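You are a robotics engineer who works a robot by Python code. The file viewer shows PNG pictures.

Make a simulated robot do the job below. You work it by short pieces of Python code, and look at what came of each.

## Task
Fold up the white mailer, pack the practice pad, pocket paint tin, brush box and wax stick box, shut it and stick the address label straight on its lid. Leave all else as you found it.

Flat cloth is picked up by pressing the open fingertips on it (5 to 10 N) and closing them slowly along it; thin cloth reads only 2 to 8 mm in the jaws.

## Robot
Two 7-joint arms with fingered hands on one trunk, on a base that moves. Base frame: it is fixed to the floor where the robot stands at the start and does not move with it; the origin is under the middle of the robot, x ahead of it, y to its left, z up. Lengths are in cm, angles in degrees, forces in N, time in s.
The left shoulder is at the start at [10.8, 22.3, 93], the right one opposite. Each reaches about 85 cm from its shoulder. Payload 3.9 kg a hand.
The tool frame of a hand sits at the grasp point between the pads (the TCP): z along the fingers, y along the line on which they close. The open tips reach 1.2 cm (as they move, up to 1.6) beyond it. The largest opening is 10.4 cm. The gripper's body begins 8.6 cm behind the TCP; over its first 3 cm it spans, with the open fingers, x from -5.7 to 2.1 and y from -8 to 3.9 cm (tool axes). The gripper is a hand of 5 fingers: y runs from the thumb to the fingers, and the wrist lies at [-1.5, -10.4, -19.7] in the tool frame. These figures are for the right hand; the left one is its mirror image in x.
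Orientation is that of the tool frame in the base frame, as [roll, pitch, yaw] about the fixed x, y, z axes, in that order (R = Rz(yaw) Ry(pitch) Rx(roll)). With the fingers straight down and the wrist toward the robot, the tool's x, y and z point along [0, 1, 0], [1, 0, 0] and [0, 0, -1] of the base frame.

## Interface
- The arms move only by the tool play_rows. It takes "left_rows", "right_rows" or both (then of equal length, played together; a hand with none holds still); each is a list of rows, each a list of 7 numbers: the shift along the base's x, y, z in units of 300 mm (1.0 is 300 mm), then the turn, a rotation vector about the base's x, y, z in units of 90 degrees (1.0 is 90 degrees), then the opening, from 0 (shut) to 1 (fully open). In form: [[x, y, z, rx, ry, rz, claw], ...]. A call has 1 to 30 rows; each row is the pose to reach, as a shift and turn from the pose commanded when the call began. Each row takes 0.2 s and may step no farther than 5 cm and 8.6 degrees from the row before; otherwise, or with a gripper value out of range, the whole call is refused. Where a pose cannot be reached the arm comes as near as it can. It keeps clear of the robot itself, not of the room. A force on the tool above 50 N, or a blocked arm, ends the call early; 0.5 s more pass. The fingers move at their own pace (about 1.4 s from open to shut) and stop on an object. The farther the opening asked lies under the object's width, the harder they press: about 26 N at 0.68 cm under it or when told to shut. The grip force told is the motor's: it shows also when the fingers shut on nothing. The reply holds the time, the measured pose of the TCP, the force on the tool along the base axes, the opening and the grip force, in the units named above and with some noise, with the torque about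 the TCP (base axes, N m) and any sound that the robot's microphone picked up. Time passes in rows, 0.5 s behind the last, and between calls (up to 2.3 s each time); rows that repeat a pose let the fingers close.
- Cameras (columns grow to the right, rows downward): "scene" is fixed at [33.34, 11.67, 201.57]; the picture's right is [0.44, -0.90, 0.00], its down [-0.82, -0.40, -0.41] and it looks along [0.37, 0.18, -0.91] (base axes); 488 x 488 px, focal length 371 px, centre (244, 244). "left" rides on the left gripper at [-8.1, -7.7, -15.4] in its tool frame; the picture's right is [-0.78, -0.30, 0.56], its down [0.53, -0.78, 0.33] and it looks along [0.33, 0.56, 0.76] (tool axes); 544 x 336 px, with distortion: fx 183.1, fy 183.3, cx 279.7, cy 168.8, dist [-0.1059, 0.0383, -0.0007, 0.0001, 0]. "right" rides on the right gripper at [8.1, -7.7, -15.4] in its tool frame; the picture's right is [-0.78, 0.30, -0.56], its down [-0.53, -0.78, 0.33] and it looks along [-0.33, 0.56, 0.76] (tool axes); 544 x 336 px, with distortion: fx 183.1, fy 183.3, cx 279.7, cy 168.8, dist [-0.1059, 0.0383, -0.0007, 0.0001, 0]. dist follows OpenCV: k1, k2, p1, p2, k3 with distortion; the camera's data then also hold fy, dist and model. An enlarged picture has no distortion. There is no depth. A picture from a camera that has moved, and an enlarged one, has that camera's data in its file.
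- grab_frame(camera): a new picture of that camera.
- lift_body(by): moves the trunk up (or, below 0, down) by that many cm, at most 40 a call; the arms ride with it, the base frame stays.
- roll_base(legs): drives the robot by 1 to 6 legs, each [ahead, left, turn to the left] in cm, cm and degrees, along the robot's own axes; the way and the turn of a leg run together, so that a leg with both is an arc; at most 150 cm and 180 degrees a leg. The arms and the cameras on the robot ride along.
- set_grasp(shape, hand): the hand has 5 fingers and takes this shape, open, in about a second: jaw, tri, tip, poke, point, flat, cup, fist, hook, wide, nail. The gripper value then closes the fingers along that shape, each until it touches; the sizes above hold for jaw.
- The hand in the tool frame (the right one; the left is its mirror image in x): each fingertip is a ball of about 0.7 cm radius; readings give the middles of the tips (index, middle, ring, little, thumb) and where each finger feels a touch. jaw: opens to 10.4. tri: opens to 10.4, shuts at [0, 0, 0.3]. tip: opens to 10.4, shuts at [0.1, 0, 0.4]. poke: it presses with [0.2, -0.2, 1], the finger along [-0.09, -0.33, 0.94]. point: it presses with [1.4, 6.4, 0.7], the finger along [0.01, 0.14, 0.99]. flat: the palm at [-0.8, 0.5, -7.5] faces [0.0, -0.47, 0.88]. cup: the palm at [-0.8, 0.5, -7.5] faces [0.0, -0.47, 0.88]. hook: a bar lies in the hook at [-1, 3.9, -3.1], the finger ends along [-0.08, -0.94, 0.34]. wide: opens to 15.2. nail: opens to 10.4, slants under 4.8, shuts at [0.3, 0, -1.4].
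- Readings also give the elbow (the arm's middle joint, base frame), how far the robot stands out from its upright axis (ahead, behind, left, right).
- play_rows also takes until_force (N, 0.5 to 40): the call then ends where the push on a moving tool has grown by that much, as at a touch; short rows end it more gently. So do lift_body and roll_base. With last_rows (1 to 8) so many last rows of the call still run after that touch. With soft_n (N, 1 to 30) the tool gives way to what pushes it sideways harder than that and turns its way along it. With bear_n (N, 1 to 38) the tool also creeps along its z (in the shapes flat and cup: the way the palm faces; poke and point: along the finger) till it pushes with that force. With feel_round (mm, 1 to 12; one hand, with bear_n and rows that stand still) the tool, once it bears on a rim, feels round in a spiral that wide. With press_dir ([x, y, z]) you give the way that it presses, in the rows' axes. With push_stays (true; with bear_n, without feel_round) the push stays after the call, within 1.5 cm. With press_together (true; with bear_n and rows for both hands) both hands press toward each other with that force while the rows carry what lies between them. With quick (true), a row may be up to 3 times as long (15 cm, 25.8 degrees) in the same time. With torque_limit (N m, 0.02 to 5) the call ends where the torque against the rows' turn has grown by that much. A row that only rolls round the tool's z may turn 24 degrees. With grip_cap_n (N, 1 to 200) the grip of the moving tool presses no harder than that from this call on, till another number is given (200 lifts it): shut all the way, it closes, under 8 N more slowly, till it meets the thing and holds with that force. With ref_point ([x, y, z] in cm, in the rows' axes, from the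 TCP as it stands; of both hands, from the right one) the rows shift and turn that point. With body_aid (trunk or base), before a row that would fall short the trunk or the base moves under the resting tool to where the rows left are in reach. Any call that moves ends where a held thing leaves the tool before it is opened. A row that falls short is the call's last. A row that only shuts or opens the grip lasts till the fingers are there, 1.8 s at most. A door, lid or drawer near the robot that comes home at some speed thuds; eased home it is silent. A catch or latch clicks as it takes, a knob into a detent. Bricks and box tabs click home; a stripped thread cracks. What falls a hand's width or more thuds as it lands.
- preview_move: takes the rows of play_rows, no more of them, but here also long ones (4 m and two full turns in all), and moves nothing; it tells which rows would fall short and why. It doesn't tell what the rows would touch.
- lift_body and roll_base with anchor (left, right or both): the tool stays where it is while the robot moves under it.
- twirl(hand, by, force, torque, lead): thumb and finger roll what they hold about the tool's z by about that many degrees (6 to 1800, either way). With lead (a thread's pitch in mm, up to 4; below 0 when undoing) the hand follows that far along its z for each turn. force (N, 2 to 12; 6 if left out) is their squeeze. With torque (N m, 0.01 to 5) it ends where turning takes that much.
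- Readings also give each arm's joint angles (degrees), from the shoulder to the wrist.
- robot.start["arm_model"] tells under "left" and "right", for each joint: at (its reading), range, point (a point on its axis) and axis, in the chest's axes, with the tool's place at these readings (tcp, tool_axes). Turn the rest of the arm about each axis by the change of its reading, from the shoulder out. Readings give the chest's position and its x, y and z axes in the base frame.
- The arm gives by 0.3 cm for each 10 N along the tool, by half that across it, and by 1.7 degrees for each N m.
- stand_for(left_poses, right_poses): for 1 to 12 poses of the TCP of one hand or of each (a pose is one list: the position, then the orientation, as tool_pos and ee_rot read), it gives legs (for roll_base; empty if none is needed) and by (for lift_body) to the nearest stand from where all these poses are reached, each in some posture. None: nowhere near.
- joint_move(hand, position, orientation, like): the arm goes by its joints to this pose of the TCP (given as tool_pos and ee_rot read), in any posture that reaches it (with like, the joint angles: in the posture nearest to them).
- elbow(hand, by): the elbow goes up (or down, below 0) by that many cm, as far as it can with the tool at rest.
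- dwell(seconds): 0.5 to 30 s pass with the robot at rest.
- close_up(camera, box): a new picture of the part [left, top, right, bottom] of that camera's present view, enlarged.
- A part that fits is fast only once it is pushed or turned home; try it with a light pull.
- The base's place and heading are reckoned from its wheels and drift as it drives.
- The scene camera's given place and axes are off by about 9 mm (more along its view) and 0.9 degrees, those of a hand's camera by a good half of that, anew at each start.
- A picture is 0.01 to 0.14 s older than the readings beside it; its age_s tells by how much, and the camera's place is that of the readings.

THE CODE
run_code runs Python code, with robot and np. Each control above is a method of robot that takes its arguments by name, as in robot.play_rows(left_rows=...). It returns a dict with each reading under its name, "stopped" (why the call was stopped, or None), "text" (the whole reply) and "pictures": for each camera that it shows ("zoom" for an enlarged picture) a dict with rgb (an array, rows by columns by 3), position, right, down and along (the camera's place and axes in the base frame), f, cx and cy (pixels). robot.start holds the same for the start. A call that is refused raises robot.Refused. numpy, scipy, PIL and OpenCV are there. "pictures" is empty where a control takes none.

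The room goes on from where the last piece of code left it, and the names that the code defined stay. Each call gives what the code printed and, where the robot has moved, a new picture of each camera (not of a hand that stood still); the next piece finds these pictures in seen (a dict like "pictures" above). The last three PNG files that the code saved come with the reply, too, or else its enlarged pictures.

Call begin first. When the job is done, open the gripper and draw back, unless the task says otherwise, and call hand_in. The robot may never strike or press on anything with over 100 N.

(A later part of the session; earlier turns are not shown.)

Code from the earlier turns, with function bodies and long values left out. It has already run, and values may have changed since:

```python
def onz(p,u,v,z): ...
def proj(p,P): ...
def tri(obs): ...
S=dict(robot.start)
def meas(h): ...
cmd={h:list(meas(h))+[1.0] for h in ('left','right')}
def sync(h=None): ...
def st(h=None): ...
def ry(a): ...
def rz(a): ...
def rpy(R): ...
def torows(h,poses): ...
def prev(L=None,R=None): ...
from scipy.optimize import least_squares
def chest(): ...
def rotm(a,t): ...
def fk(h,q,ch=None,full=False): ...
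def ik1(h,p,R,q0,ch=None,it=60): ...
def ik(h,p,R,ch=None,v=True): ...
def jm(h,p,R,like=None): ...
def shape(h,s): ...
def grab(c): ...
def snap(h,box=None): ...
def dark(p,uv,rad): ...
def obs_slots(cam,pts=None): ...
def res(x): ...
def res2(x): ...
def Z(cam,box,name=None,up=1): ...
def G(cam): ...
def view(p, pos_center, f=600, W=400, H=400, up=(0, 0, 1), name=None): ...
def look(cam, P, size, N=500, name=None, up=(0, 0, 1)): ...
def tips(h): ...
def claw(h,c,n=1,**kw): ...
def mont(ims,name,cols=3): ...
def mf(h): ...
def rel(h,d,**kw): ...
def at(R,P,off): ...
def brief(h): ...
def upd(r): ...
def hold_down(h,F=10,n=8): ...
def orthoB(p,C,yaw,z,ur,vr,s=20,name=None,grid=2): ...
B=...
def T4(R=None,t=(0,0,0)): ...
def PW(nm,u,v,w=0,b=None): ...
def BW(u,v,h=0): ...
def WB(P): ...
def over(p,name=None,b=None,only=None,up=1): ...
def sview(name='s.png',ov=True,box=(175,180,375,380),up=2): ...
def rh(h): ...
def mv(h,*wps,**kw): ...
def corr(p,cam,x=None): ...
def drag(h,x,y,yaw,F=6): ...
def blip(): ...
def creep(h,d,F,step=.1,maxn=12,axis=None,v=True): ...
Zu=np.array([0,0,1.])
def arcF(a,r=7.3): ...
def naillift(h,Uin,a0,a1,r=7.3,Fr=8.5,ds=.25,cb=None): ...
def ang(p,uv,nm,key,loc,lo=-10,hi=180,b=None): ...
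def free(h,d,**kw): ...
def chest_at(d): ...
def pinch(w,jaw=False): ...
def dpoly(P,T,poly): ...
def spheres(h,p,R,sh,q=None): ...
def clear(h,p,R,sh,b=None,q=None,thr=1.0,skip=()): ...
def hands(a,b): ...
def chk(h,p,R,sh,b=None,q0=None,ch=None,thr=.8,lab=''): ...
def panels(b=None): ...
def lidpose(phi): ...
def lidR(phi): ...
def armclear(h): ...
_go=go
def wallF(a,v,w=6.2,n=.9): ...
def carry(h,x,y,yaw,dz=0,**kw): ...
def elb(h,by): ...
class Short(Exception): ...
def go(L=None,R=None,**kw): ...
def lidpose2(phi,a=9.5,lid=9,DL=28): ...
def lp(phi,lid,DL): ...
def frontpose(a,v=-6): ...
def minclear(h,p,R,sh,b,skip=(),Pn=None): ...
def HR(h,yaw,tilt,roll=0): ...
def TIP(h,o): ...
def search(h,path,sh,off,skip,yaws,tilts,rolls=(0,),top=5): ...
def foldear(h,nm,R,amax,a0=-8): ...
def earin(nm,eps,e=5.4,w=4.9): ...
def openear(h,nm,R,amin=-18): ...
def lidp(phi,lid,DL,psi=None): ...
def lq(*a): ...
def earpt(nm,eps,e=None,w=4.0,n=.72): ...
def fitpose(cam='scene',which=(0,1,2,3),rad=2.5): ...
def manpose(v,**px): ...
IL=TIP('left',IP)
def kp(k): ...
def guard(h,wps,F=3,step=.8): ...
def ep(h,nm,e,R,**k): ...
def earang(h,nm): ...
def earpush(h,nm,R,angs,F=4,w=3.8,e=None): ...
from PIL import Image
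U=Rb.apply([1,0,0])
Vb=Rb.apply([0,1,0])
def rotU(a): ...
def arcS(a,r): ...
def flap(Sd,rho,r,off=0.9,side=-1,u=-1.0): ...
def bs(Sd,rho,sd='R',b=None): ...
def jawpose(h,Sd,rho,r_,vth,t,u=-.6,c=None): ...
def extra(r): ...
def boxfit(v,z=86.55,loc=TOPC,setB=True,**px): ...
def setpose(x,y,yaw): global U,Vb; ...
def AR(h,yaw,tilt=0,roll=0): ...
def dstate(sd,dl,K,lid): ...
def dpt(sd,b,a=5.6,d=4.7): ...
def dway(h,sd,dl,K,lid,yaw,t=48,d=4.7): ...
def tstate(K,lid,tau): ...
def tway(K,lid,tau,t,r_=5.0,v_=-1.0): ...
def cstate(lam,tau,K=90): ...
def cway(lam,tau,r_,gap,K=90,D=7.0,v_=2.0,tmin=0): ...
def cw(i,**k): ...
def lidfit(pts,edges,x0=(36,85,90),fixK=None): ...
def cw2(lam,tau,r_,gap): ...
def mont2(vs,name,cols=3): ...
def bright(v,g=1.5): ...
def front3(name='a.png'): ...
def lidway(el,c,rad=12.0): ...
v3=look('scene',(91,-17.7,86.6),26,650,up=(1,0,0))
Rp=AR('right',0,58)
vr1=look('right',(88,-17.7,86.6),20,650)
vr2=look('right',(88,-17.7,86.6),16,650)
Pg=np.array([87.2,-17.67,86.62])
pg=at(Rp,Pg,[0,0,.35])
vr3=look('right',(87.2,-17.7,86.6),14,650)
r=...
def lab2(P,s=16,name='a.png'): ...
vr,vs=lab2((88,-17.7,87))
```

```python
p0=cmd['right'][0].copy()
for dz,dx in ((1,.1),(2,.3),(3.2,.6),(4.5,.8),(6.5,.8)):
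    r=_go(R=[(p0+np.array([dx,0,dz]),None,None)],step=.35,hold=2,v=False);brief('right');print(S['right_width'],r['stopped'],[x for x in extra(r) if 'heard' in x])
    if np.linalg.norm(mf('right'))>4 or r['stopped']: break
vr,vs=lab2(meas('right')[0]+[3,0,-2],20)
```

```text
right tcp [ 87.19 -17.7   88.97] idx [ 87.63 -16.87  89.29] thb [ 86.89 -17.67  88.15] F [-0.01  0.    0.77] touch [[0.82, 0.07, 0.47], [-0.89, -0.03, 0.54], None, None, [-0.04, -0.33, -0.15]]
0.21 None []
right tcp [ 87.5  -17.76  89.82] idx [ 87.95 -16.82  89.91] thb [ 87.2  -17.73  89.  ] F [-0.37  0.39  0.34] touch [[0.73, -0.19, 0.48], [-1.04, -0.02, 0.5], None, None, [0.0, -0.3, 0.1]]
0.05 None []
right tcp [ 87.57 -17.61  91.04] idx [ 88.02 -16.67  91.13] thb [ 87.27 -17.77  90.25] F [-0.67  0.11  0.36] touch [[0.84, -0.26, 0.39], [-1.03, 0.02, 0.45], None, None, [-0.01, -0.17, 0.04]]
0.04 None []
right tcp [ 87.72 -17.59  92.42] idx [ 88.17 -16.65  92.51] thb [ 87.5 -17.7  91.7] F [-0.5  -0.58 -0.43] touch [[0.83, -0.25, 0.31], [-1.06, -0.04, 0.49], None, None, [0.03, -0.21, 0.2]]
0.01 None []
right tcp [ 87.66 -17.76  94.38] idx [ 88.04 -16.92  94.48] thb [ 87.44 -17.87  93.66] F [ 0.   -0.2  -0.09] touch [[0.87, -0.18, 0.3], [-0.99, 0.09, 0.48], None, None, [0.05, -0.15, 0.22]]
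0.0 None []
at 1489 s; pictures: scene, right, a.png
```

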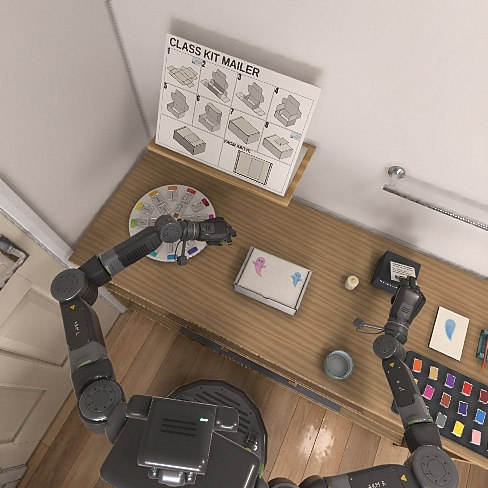

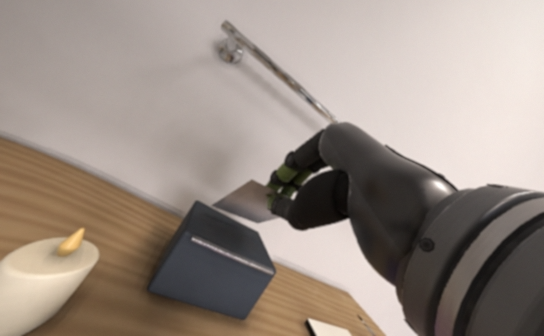

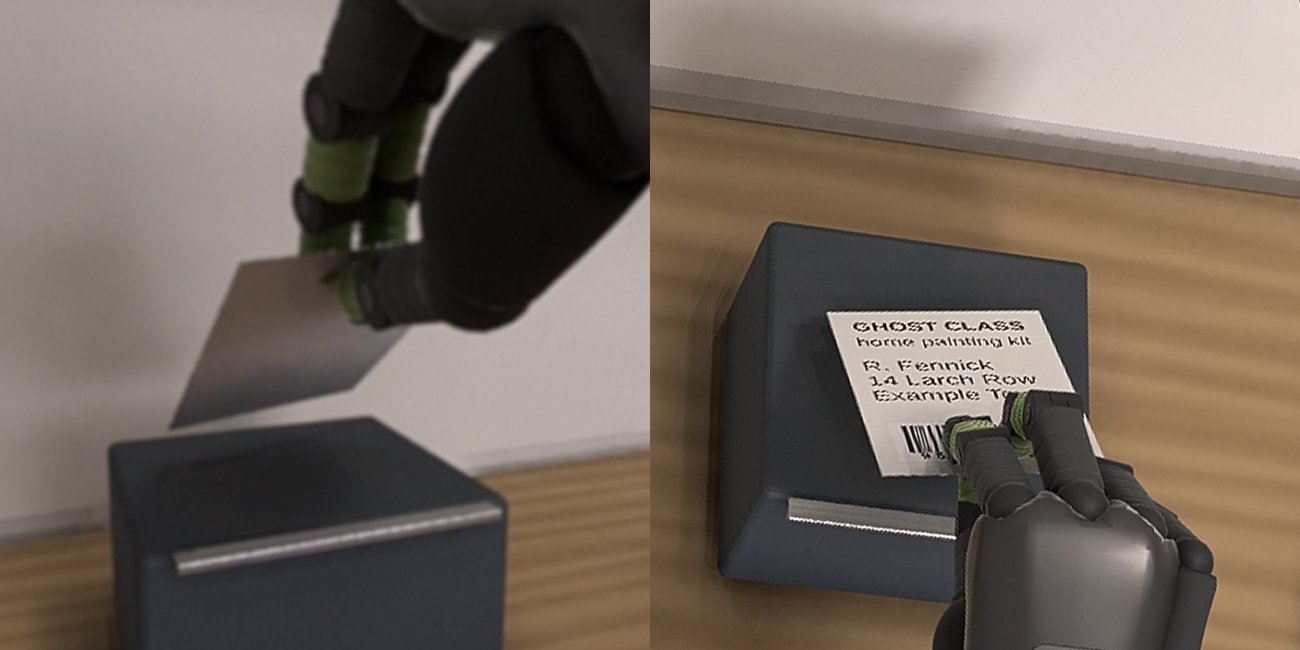

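```python
LW,LL=7.6,11.35
LC={'FL':(LL/2,LW/2,0),'FR':(LL/2,-LW/2,0),'NL':(-LL/2,LW/2,0),'NR':(-LL/2,-LW/2,0)}
from scipy.spatial.transform import Rotation as Rot
def labfit(obs,x0,extra_=None):
    def f(x):
        R=Rot.from_euler('xyz',x[3:],degrees=True);o=[]
        for v,k,px in obs:
            P=x[:3]+R.apply(LC[k]);s=np.linalg.norm(P-v['position'])/v['f'];o+=list((proj(v,[P])[0]-px)*s)
        if extra_: o+=list(extra_(x[:3],R))
        return o
    s=least_squares(f,x0);print('label',s.x.round(2),'res',s.fun.round(2));return s.x[:3],Rot.from_euler('xyz',s.x[3:],degrees=True)
pl,Rl=labfit([(vr,'NL',(238,264)),(vr,'FL',(170,429)),(vr,'FR',(352,389)),(vs,'FL',(177,311)),(vs,'FR',(388,310)),(vs,'NL',(231,476))],[92,-17.7,91,0,30,0])
p,R=meas('right');plh=R.inv().apply(pl-p);Rlh=R.inv()*Rl;print(plh.round(2),Rlh.as_matrix().round(3))
for k in LC: print(k,(pl+Rl.apply(LC[k])).round(2))
print([Rl.inv().apply(p+R.apply(t)-pl).round(2) for t in S['right_touch'] if t])
```

```text
label [ 91.56 -17.59  91.64  -5.84  35.14   2.38] res [ 0.02  0.03 -0.1  -0.01 -0.07 -0.01  0.04  0.04  0.11  0.04 -0.01 -0.04]
[ 0.17 -0.25  4.76] [[ 0.03  0.99  0.13]
 [-0.05 -0.13  0.99]
 [ 1.   -0.04  0.05]]
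FL [ 95.81 -13.63  88.06]
FR [ 96.57 -21.17  88.69]
NL [ 86.54 -14.02  94.59]
NR [ 87.3  -21.55  95.22]
[array([-4.43,  0.87, -0.06]), array([-4.33, -1.02, -0.02]), array([-4.54,  0.06, -0.14])]
at 1489 s; pictures: none, as the robot has not moved
```

```python
v1=look('scene',BW(0,0,7),30,900,'a.png',up=(1,0,0))
VL=-1.7;ZL=86.45
def labpose(slope,dz=0,du=0,dv=0,dyaw=0):
    R=rz(B['yaw']+dyaw)*ry(slope);E=BW(LL/2+du,VL+dv,0);E[2]=ZL+dz
    return E-R.apply([LL/2,0,0]),R
def handfor(pl,Rl):
    R=Rl*Rlh.inv();return pl-R.apply(plh),R
ph,Rh=handfor(*labpose(29,2));print(ph,Rh.as_euler('xyz',degrees=True))
sync('right');p,R,_=cmd['right']
w=[(p+[-1,0,3],R),(np.array([79,-5,98.]),Rh),(ph+[1,-6,3],Rh),(ph,Rh)]
q=None
for p_,R_ in w+[(ph+[-1,0,-4.5],Rh)]: q=chk('right',p_,R_,pinch(0),thr=2,q0=q);print('   ',fk('right',q,full=True)[2][3].round())
for yaw,t in ((70,30),(65,30),(75,25)):
    R=HR('left',yaw,t);p_=at(R,BW(3,-1,8.2),IL);chk('left',p_,R,'poke',thr=1.5)
```

```text
[71.06 17.05 93.51] [116.31  -5.46  86.85]
 right [ 86.7 -17.8  97.4] [ 81  61 -85  92 -31 -33 114] err 0.0 m 52 []
    [ 38. -33. 104.]
 right [79. -5. 98.] [ 69  54 -77 114 -32 -64 104] err 0.0 m 30 []
    [ 40. -30.  99.]
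 right [72.1 11.  96.5] [ 53  27 -68 120 -44 -82  80] err 0.0 m 24 []
    [ 43. -18.  88.]
 right [71.1 17.  93.5] [ 42  13 -64 112 -56 -76  75] err 0.0 m 32 []
    [ 40. -10.  83.]
 right [70.1 17.  89. ] [ 34  12 -62 109 -64 -71  79] err 0.0 m 35 [(0.2, 'ti', 'F'), (0.6, 'ti', 'lid'), (0.6, 'ti', 'tuck'), (1.3, 'T', 'lid')]
    [ 36. -10.  80.]
 left [77.5 18.3 87.8] [ 71  29 -61  77 105 -41 -45] err 0.0 m 52 [(0.5, 'I', 'lid')]
 left [77.5 18.3 87.8] [ 73  32 -68  81 101 -33 -35] err 0.0 m 55 [(0.5, 'I', 'lid')]
 left [77.6 18.3 87.8] [ 74  26 -61  71 106 -50 -48] err 0.0 m 49 [(0.5, 'I', 'lid')]
at 1489 s; pictures: a.png
```

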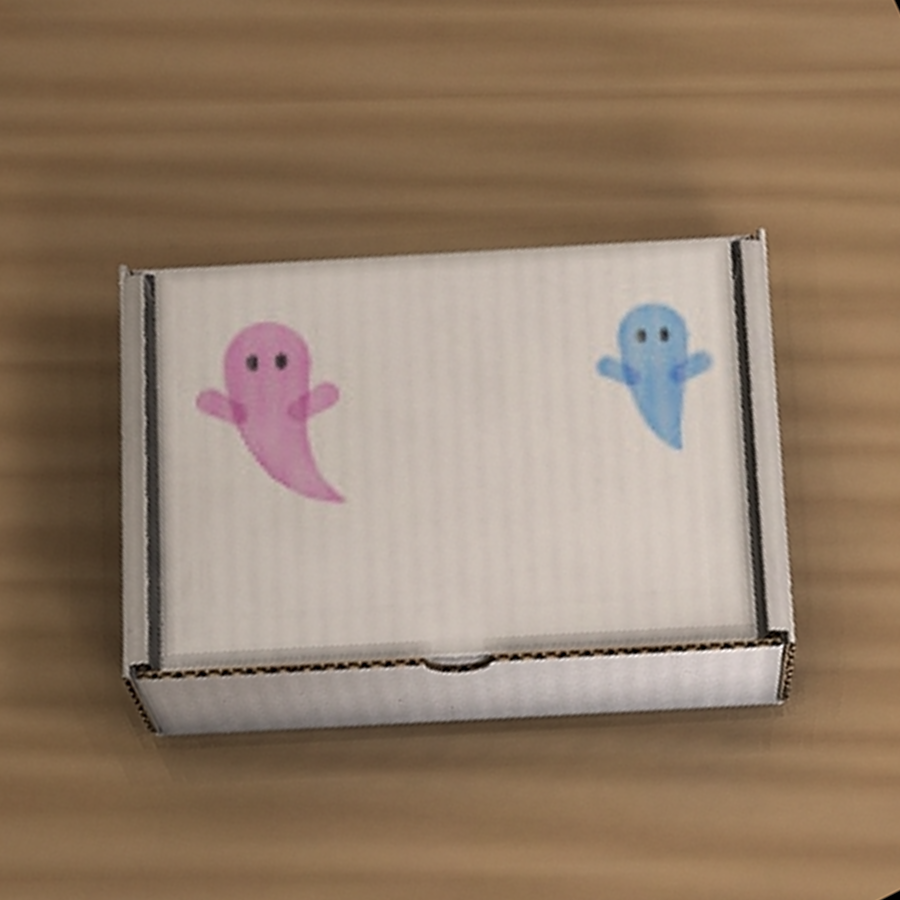

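```python
LQ=np.array([onz(v1,*px,z) for px,z in (((156,271),86.45),((731,240),86.45),((163,668),86.1),((757,640),86.1))]);print(LQ.round(2),LQ.mean(0))
def ang(a,b): d=b-a;return np.degrees(np.arctan2(d[1],d[0]))
print(ang(LQ[2],LQ[0]),ang(LQ[3],LQ[1]),ang(LQ[1],LQ[0])-90,ang(LQ[3],LQ[2])-90)
r=go(R=w[:2],step=1.5,astep=4,hold=1,v=False);brief('right');print(armclear('right'),S['right_joint angles'])
r=go(R=w[2:3],step=1.5,astep=4,hold=1,v=False);brief('right');print(armclear('right'),S['right_joint angles'])
```

```text
[[81.09 28.9  86.45]
 [81.72  9.35 86.45]
 [67.14 28.35 86.1 ]
 [67.73  8.86 86.1 ]] [74.42 18.87 86.28]
2.290989203187985 2.0177012521645814 1.8387516696270012 1.7521182301033633
right tcp [79.01 -4.98 97.95] idx [79.43 -4.18 98.17] thb [78.91 -4.91 97.17] F [-0.2 -0.2 -0.1] touch [[0.77, -0.22, 0.35], [-0.97, -0.01, 0.29], None, None, [0.07, -0.21, 0.39]]
((7.5, 'cup'), array([ 42., -30., 107.])) [96.9, 53.2, -110.7, 114.9, -27.6, -73.0, 119.2]
right tcp [72.15 11.04 96.62] idx [72.57 11.84 96.84] thb [72.05 11.11 95.84] F [0.7 0.8 0.9] touch [[0.73, -0.22, 0.26], [-1.02, -0.02, 0.33], None, None, [-0.01, -0.26, 0.34]]
((10.8, 'cup'), array([ 50., -19., 104.])) [89.7, 28.2, -107.3, 120.0, -25.0, -101.5, 108.1]
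at 1496 s; pictures: scene, right
```

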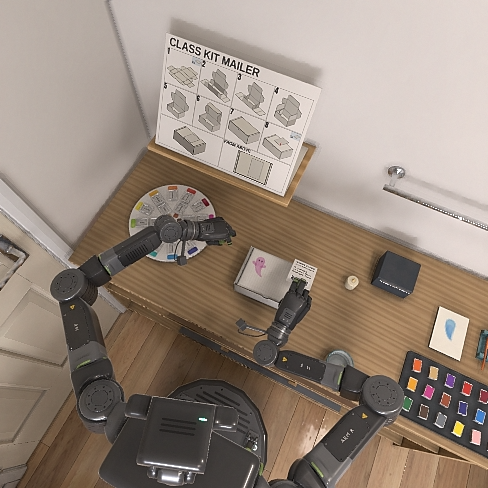

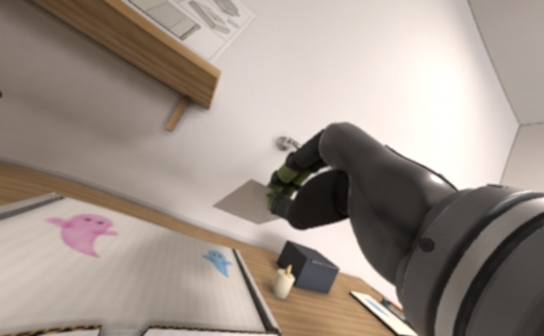

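```python
setpose(74.42,18.87,2.0)
ph,Rh=handfor(*labpose(29,2))
r=go(R=[(ph+[0,0,1.5],Rh),(ph,Rh)],step=1.2,astep=4,hold=1,v=False);brief('right');print(armclear('right'),S['right_joint angles'])
RL_=HR('left',70,30);sync('left')
wl=[(at(RL_,BW(3,15,11),IL),RL_),(at(RL_,BW(3,7.5,10.5),IL),RL_)]
for p_,R_ in wl+[(at(RL_,BW(3,-1,8.2),IL),RL_)]: chk('left',p_,R_,'poke',thr=1.5);print(hands((p_,R_,'poke'),(ph,Rh,pinch(0))),hands((p_,R_,'poke'),(ph+[-1,0,-4.5],Rh,pinch(0))))
r=go(L=wl,step=2,hold=2,v=False);brief('left')
def lab3(name='a.png'):
    vs=look('scene',BW(0,-1,8),24,700,up=(1,0,0));vl=look('left',BW(1,VL,8),20,700);vr=look('right',BW(1,VL,8),20,700)
    Image.fromarray(np.asarray(vs['rgb']).astype(np.uint8)).save('a.png');Image.fromarray(np.asarray(vl['rgb']).astype(np.uint8)).save('b.png');Image.fromarray(np.asarray(vr['rgb']).astype(np.uint8)).save('c.png');return vs,vl,vr
vs,vl,vr=lab3()
```

```text
right tcp [71.31 17.   93.61] idx [71.73 17.8  93.83] thb [71.21 17.07 92.83] F [-0.6  0.7  0.8] touch [[0.7, -0.22, 0.31], [-0.91, -0.07, 0.35], None, None, [0.1, -0.15, 0.25]]
((9.0, 'table'), array([ 52., -12., 102.])) [86.0, 16.5, -108.5, 112.3, -25.8, -106.7, 108.5]
 left [76.9 34.3 90.6] [ 65  42 -45  75 114 -59 -57] err 0.0 m 50 []
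(16.6, 'id', 'T') (16.9, 'I', 'I')
 left [77.2 26.8 90.1] [ 68  37 -53  78 110 -51 -50] err 0.0 m 54 []
(9.9, 'id', 'T') (10.3, 'I', 'I')
 left [77.5 18.3 87.8] [ 71  29 -61  77 105 -42 -45] err 0.0 m 52 [(0.5, 'I', 'lid')]
(4.3, 'ip', 'I') (5.0, 'T', 'I')
left tcp [77.28 26.84 90.08] idx [77.1  26.49 89.81] thb [75.83 28.83 93.35] F [ 0.6  -0.07  0.03] touch None
at 1500 s; pictures: scene, right, left, a.png, b.png, c.png
```

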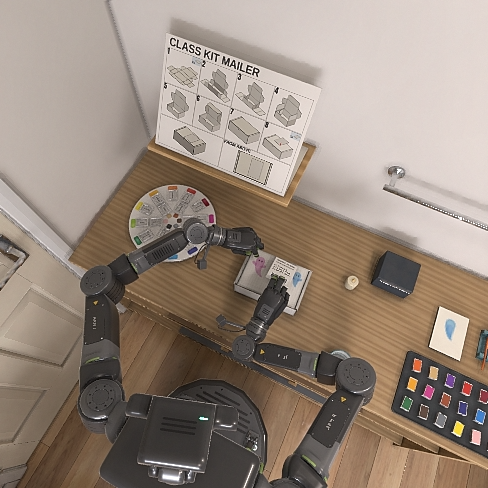

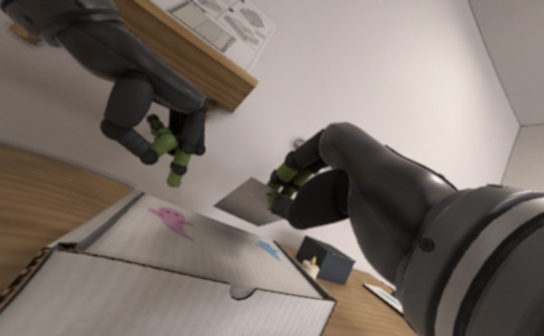

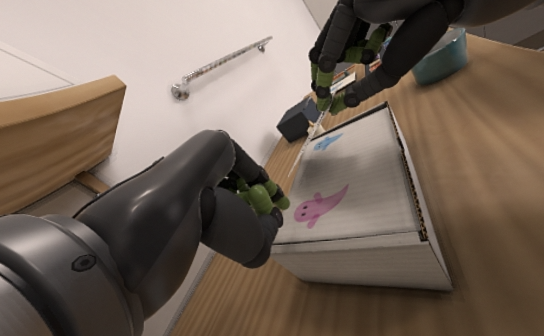

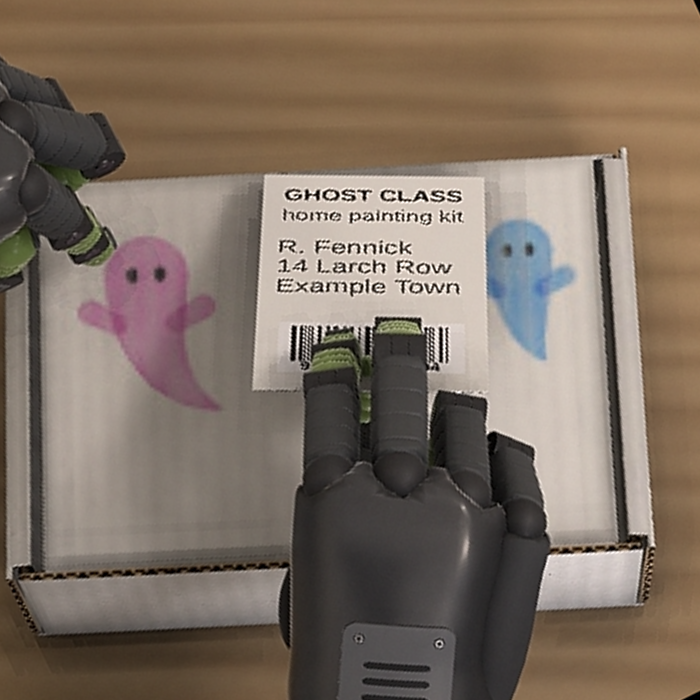

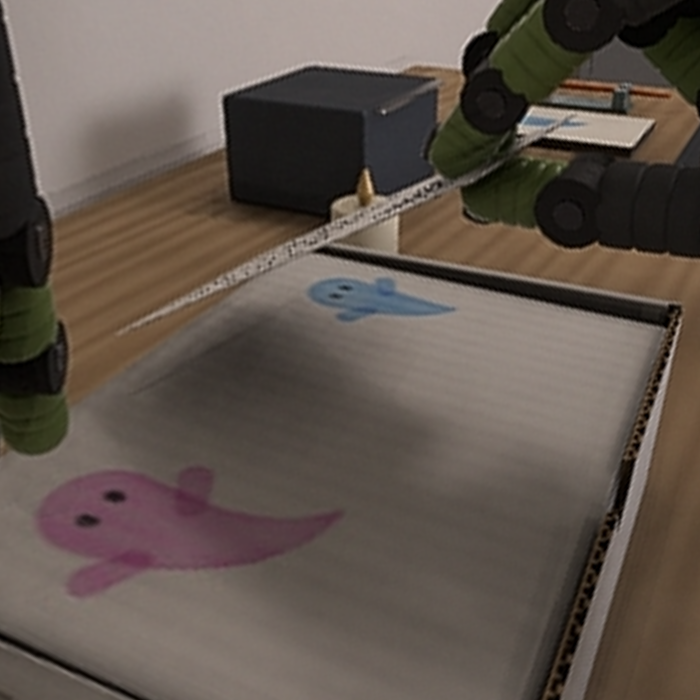

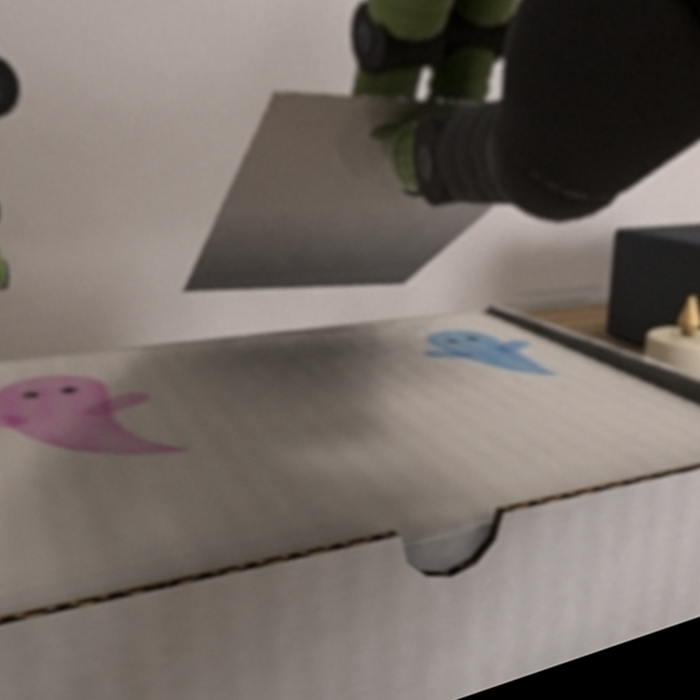

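```python
pl,Rl=labfit([(vr,'NL',(274,93)),(vr,'FL',(185,290)),(vr,'FR',(406,283)),(vs,'FL',(264,174)),(vs,'FR',(484,177)),(vs,'NL',(252,390)),(vl,'FL',(117,334))],[75,17,91,0,30,0])
p,R=meas('right');plh2=R.inv().apply(pl-p);Rlh2=R.inv()*Rl;print(plh2.round(2),Rlh2.as_matrix().round(3),np.degrees((Rlh2*Rlh.inv()).as_rotvec()))
for k in LC: print(k,WB(pl+Rl.apply(LC[k])).round(2))
print(R.as_euler('xyz',degrees=True),Rh.as_euler('xyz',degrees=True))
print('box now',[WB(onz(vs,*px,z)).round(2) for px,z in (((596,156),86.45),((44,567),86.1),((617,539),86.1))])
```

```text
label [75.62 16.96 91.08  3.05 30.71  0.41] res [ 0.04  0.08  0.03 -0.02 -0.16 -0.    0.01  0.02 -0.01  0.04 -0.07 -0.11  0.15 -0.09]
[-0.03 -0.37  5.02] [[ 0.01  1.    0.06]
 [-0.08 -0.06  0.99]
 [ 1.   -0.01  0.08]] [ 1.52 -1.71  3.94]
FL [6.22 1.7  9.06]
FR [ 5.81 -5.88  8.71]
NL [-3.53  1.97 14.85]
NR [-3.95 -5.61 14.5 ]
[116.4  -5.2  86.7] [116.31  -5.46  86.69]
box now [array([ 7.06, -9.85,  7.15]), array([-6.85,  9.75,  6.8 ]), array([-6.85, -9.75,  6.8 ])]
at 1500 s; pictures: none, as the robot has not moved
```

```python
plh,Rlh=plh2,Rlh2
ph,Rh=handfor(*labpose(30,.7,du=.05));print(ph,Rh.as_euler('xyz',degrees=True))
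r=go(R=[(ph,Rh)],step=.5,astep=1.5,hold=3,v=False);brief('right');print(armclear('right'),S['right_joint angles'])
vs,vl,vr=lab3()
def labpred(v):
    p,R=meas('right');pl=p+R.apply(plh);Rl=R*Rlh
    return {k:proj(v,[pl+Rl.apply(LC[k])])[0].round() for k in LC}
for v in (vs,vl,vr): print(labpred(v))
```

```text
[70.92 17.13 92.48] [115.56  -2.6   89.9 ]
right tcp [71.18 17.07 92.53] idx [71.63 18.01 92.74] thb [71.08 17.1  91.75] F [-0.34  0.51 -0.04] touch [[0.8, -0.2, 0.27], [-1.03, -0.12, 0.32], None, None, [0.06, -0.19, 0.26]]
((7.8, 'table'), array([ 52., -13., 102.])) [86.1, 17.7, -110.9, 112.8, -27.9, -103.8, 108.3]
{'FL': array([257., 194.]), 'FR': array([475., 182.]), 'NL': array([252., 409.]), 'NR': array([485., 397.])}
{'FL': array([127., 375.]), 'FR': array([266., 274.]), 'NL': array([490., 236.]), 'NR': array([574., 143.])}
{'FL': array([185., 331.]), 'FR': array([398., 316.]), 'NL': array([269., 143.]), 'NR': array([580., 147.])}
at 1501 s; pictures: scene, right, a.png, b.png, c.png
```

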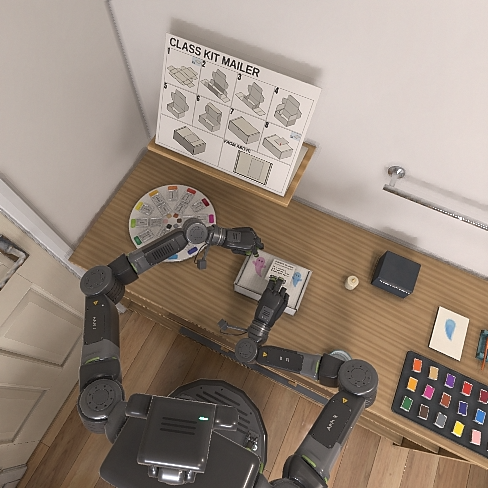

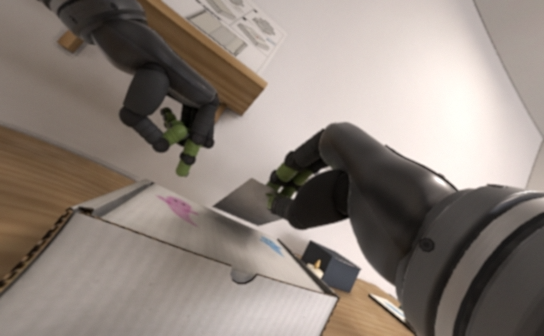

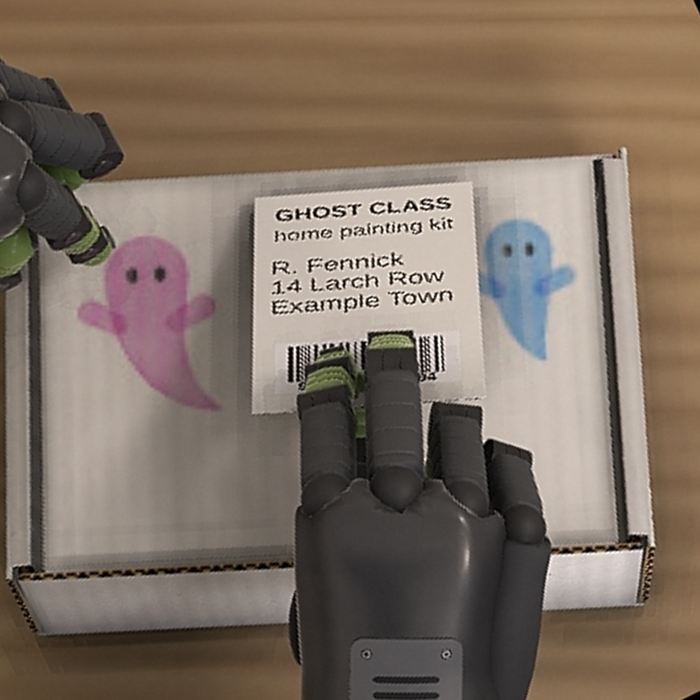

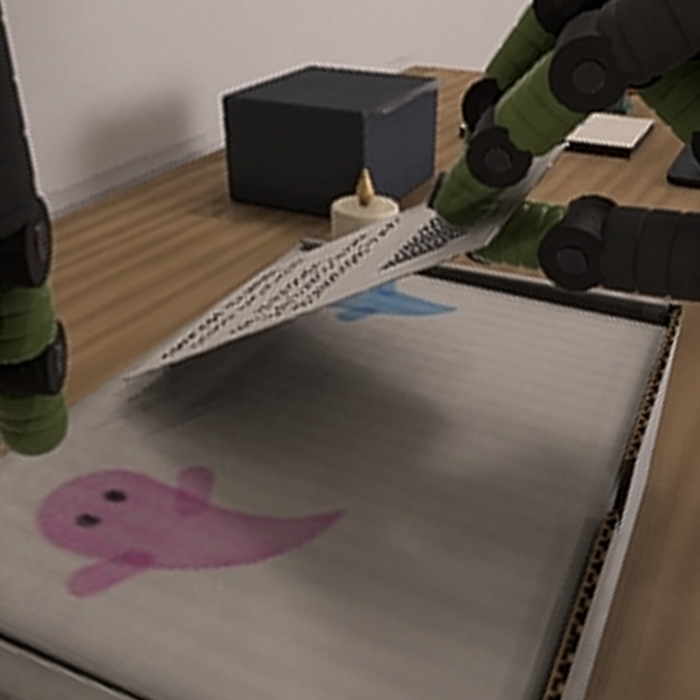

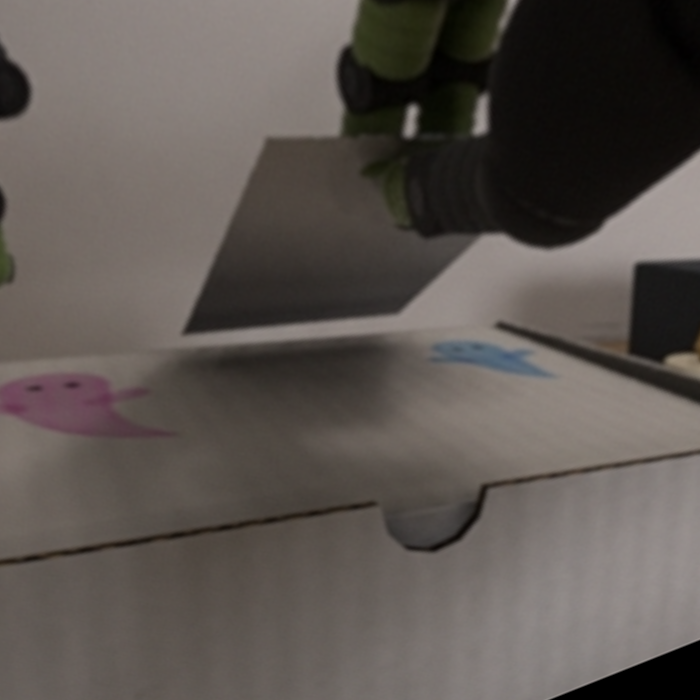

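```python
pl,Rl=labfit([(vr,'NL',(268,138)),(vr,'FL',(182,334)),(vr,'FR',(399,313)),(vs,'FL',(255,197)),(vs,'FR',(472,182)),(vs,'NL',(251,414)),(vs,'NR',(485,399)),(vl,'FL',(123,378)),(vl,'NL',(491,241))],[75,17,91,0,30,0])
for k in LC: print(k,WB(pl+Rl.apply(LC[k])).round(2))
# relate to the commanded pose, so that the steady offset of the arm drops out
p,R=cmd['right'][:2];plh=R.inv().apply(pl-p);Rlh=R.inv()*Rl
ph,Rh=handfor(*labpose(30,.25,du=.1));print(ph-p,np.degrees((Rh*R.inv()).as_rotvec()))
r=go(R=[(ph,Rh)],step=.3,astep=1,hold=3,v=False);brief('right')
vs,vl,vr=lab3()
```

```text
label [75.48 17.21 90.07 -0.57 29.83  2.16] res [-0.01  0.12  0.04 -0.07 -0.11  0.04  0.   -0.02  0.02  0.02 -0.04 -0.07 -0.04 -0.04  0.13 -0.03  0.07 -0.05]
FL [5.9  2.12 7.91]
FR [ 5.96 -5.48  7.98]
NL [-3.95  2.09 13.56]
NR [-3.89 -5.51 13.63]
[-0.13  0.   -0.52] [ 0.49  0.19 -0.45]
right tcp [70.87 17.2  92.09] idx [71.33 18.13 92.3 ] thb [70.77 17.23 91.31] F [-0.01 -0.08 -0.18] touch [[0.77, -0.16, 0.3], [-1.06, -0.13, 0.41], None, None, [0.02, -0.21, 0.34]]
at 1502 s; pictures: scene, right, a.png, b.png, c.png
```

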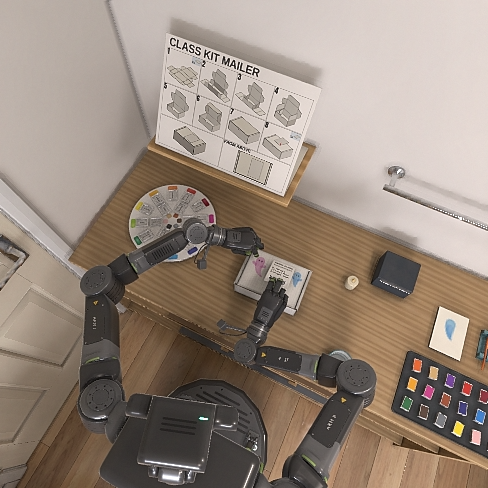

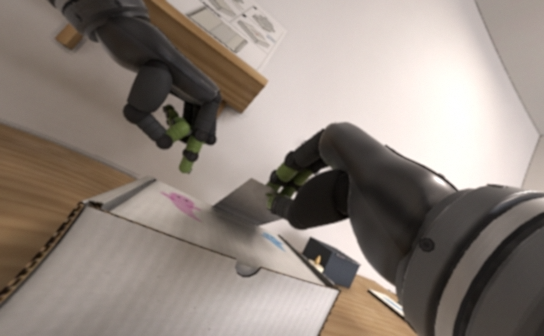

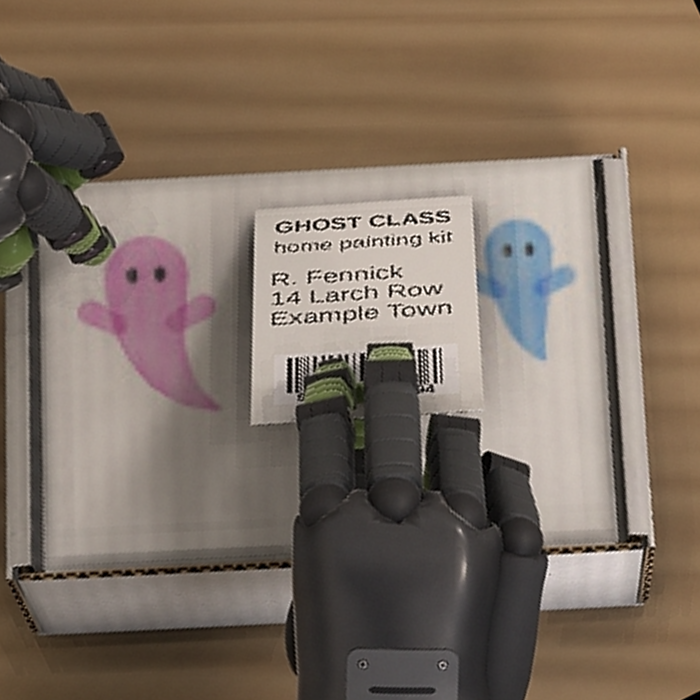

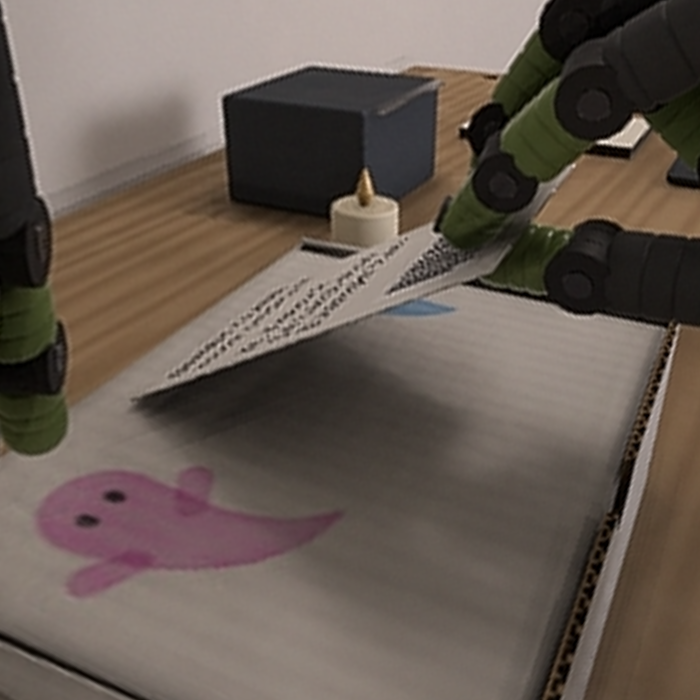

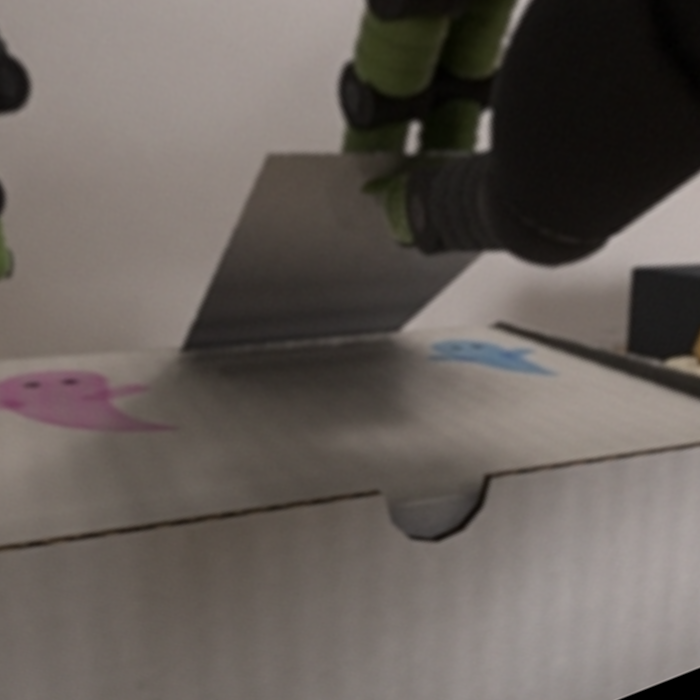

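```python
p0,R0,_=cmd['right'];R0=rz(-.4)*R0
p0=p0+np.array([.1,.05,-.3])
def arc(s): return p0+10.3*((np.cos(np.radians(30))-np.cos(np.radians(s)))*U+(np.sin(np.radians(s))-.5)*Zu)
for s in (30,28,25,22):
    r=_go(R=[(arc(s),R0)],step=.25,hold=2,v=False);brief('right');print(s,S['right_width'],r['stopped'],[x for x in extra(r) if 'heard' in x])
    if np.linalg.norm(mf('right'))>3 or r['stopped']: break
vs,vl,vr=lab3()
```

```text
right tcp [70.96 17.28 91.76] idx [71.43 18.21 91.97] thb [70.86 17.31 90.98] F [-0.33  0.25  0.44] touch [[0.82, -0.19, 0.26], [-1.03, -0.04, 0.39], None, None, [-0.03, -0.25, 0.32]]
30 0.0 None []
right tcp [70.81 17.25 91.33] idx [71.28 18.18 91.54] thb [70.71 17.28 90.55] F [-0.28  0.48  0.55] touch [[0.79, -0.16, 0.34], [-0.94, -0.06, 0.4], None, None, [0.02, -0.25, 0.15]]
28 0.0 None []
right tcp [70.59 17.19 90.82] idx [71.01 17.98 90.95] thb [70.5  17.21 89.94] F [-0.34 -0.24 -0.01] touch [[0.77, -0.15, 0.29], [-0.93, -0.1, 0.45], None, None, [-0.08, -0.15, 0.25]]
25 0.0 None []
right tcp [70.58 17.13 90.35] idx [71.   17.92 90.48] thb [70.49 17.15 89.47] F [-0.37  0.32  0.3 ] touch [[0.83, -0.2, 0.37], [-0.87, -0.12, 0.45], None, None, [-0.08, -0.23, 0.19]]
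22 0.0 None []
at 1506 s; pictures: scene, right, a.png, b.png, c.png
```

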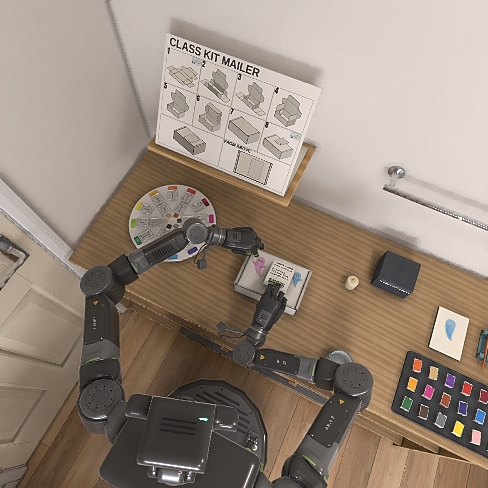

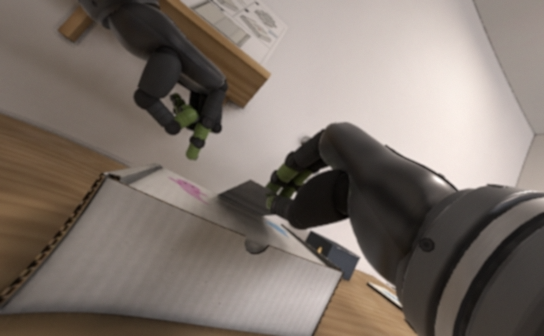

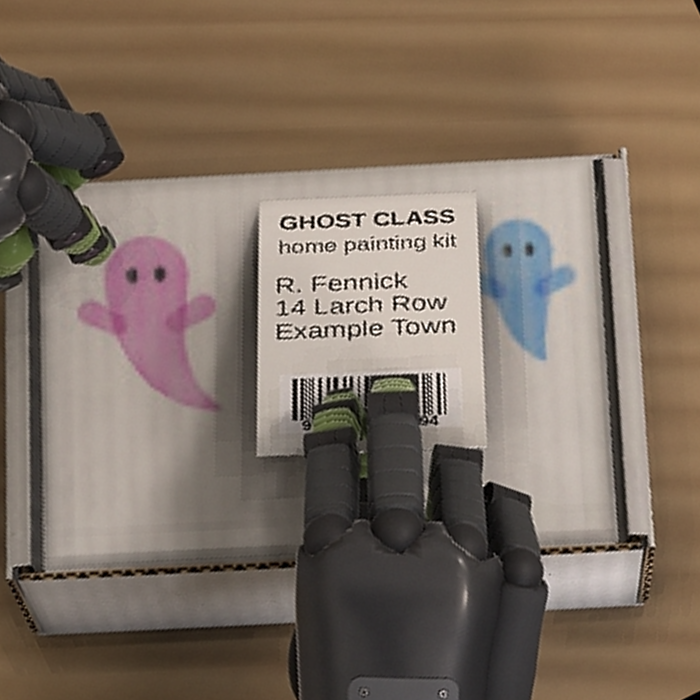

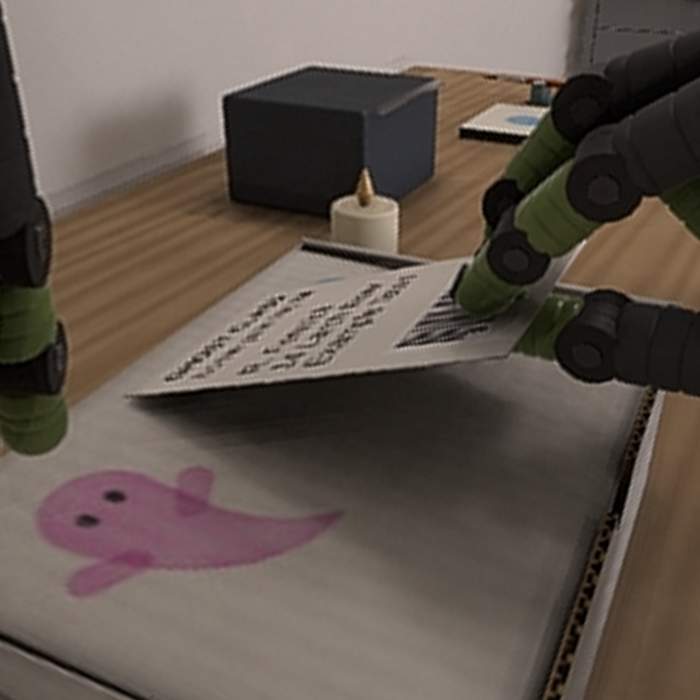

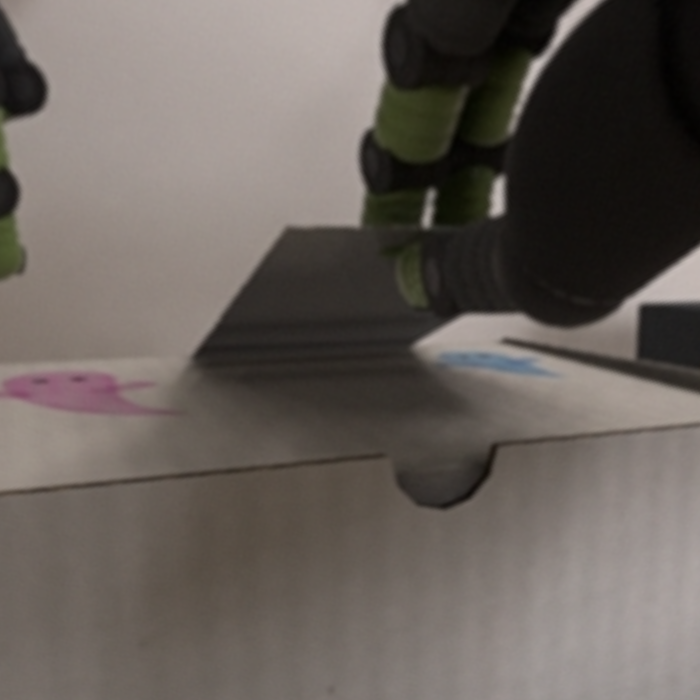

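```python
pl,Rl=labfit([(vr,'NL',(287,228)),(vr,'FL',(192,357)),(vr,'FR',(414,347)),(vs,'FL',(260,200)),(vs,'FR',(476,192)),(vs,'NL',(257,457)),(vl,'FL',(124,396)),(vl,'NL',(506,357))],[75,17,91,0,30,0])
for k in LC: print(k,WB(pl+Rl.apply(LC[k])).round(2))
print([Rl.inv().apply(meas('right')[0]+meas('right')[1].apply(t)-pl).round(2) for t in S['right_touch'] if t])
print(cmd['right'][0],meas('right')[0])
```

```text
label [75.1  17.09 88.54 -0.04 20.11  0.59] res [-0.17  0.16 -0.04  0.05 -0.38  0.04  0.13 -0.03  0.15  0.01 -0.06 -0.1   0.23 -0.14  0.2  -0.13]
FL [6.04 1.87 7.28]
FR [ 5.86 -5.73  7.29]
NL [-4.61  2.13 11.19]
NR [-4.8  -5.47 11.19]
[array([-4.51,  0.92, -0.04]), array([-4.45, -0.78, -0.07]), array([-4.7 ,  0.02, -0.11])]
[70.26 17.16 90.37] [70.58 17.13 90.35]
at 1506 s; pictures: none, as the robot has not moved
```

```python
R0=rz(1.1)*R0;p0=p0-.15*U-.05*Vb
for s in (20,17,14.5):
    r=_go(R=[(arc(s),R0)],step=.25,astep=.6,hold=2,v=False);brief('right');print(s,S['right_width'],r['stopped'],[x for x in extra(r) if 'heard' in x])
    if np.linalg.norm(mf('right'))>3 or r['stopped']: break
print(armclear('right'),S['right_joint angles'])
vs,vl,vr=lab3()
```

```text
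right tcp [70.12 17.22 90.05] idx [70.52 18.02 90.18] thb [70.03 17.24 89.17] F [-0.07 -0.04 -0.23] touch [[0.77, -0.19, 0.38], [-0.95, -0.05, 0.41], None, None, [0.01, -0.21, 0.25]]
20 0.0 None []
right tcp [69.96 17.01 89.45] idx [70.36 17.81 89.58] thb [69.8  17.09 88.68] F [-0.2   0.09  0.11] touch [[0.86, -0.2, 0.39], [-0.95, -0.14, 0.49], None, None, [0.02, -0.31, 0.02]]
17 0.0 None []
right tcp [69.85 17.18 89.09] idx [70.25 17.98 89.22] thb [69.69 17.26 88.32] F [-0.43  0.    0.3 ] touch [[0.85, -0.24, 0.4], [-0.89, -0.06, 0.53], None, None, [0.03, -0.35, 0.07]]
14.5 0.0 None []
((4.7, 'table'), array([ 51., -13.,  98.])) [79.5, 17.8, -111.0, 111.0, -34.2, -103.9, 108.3]
at 1510 s; pictures: scene, right, a.png, b.png, c.png
```

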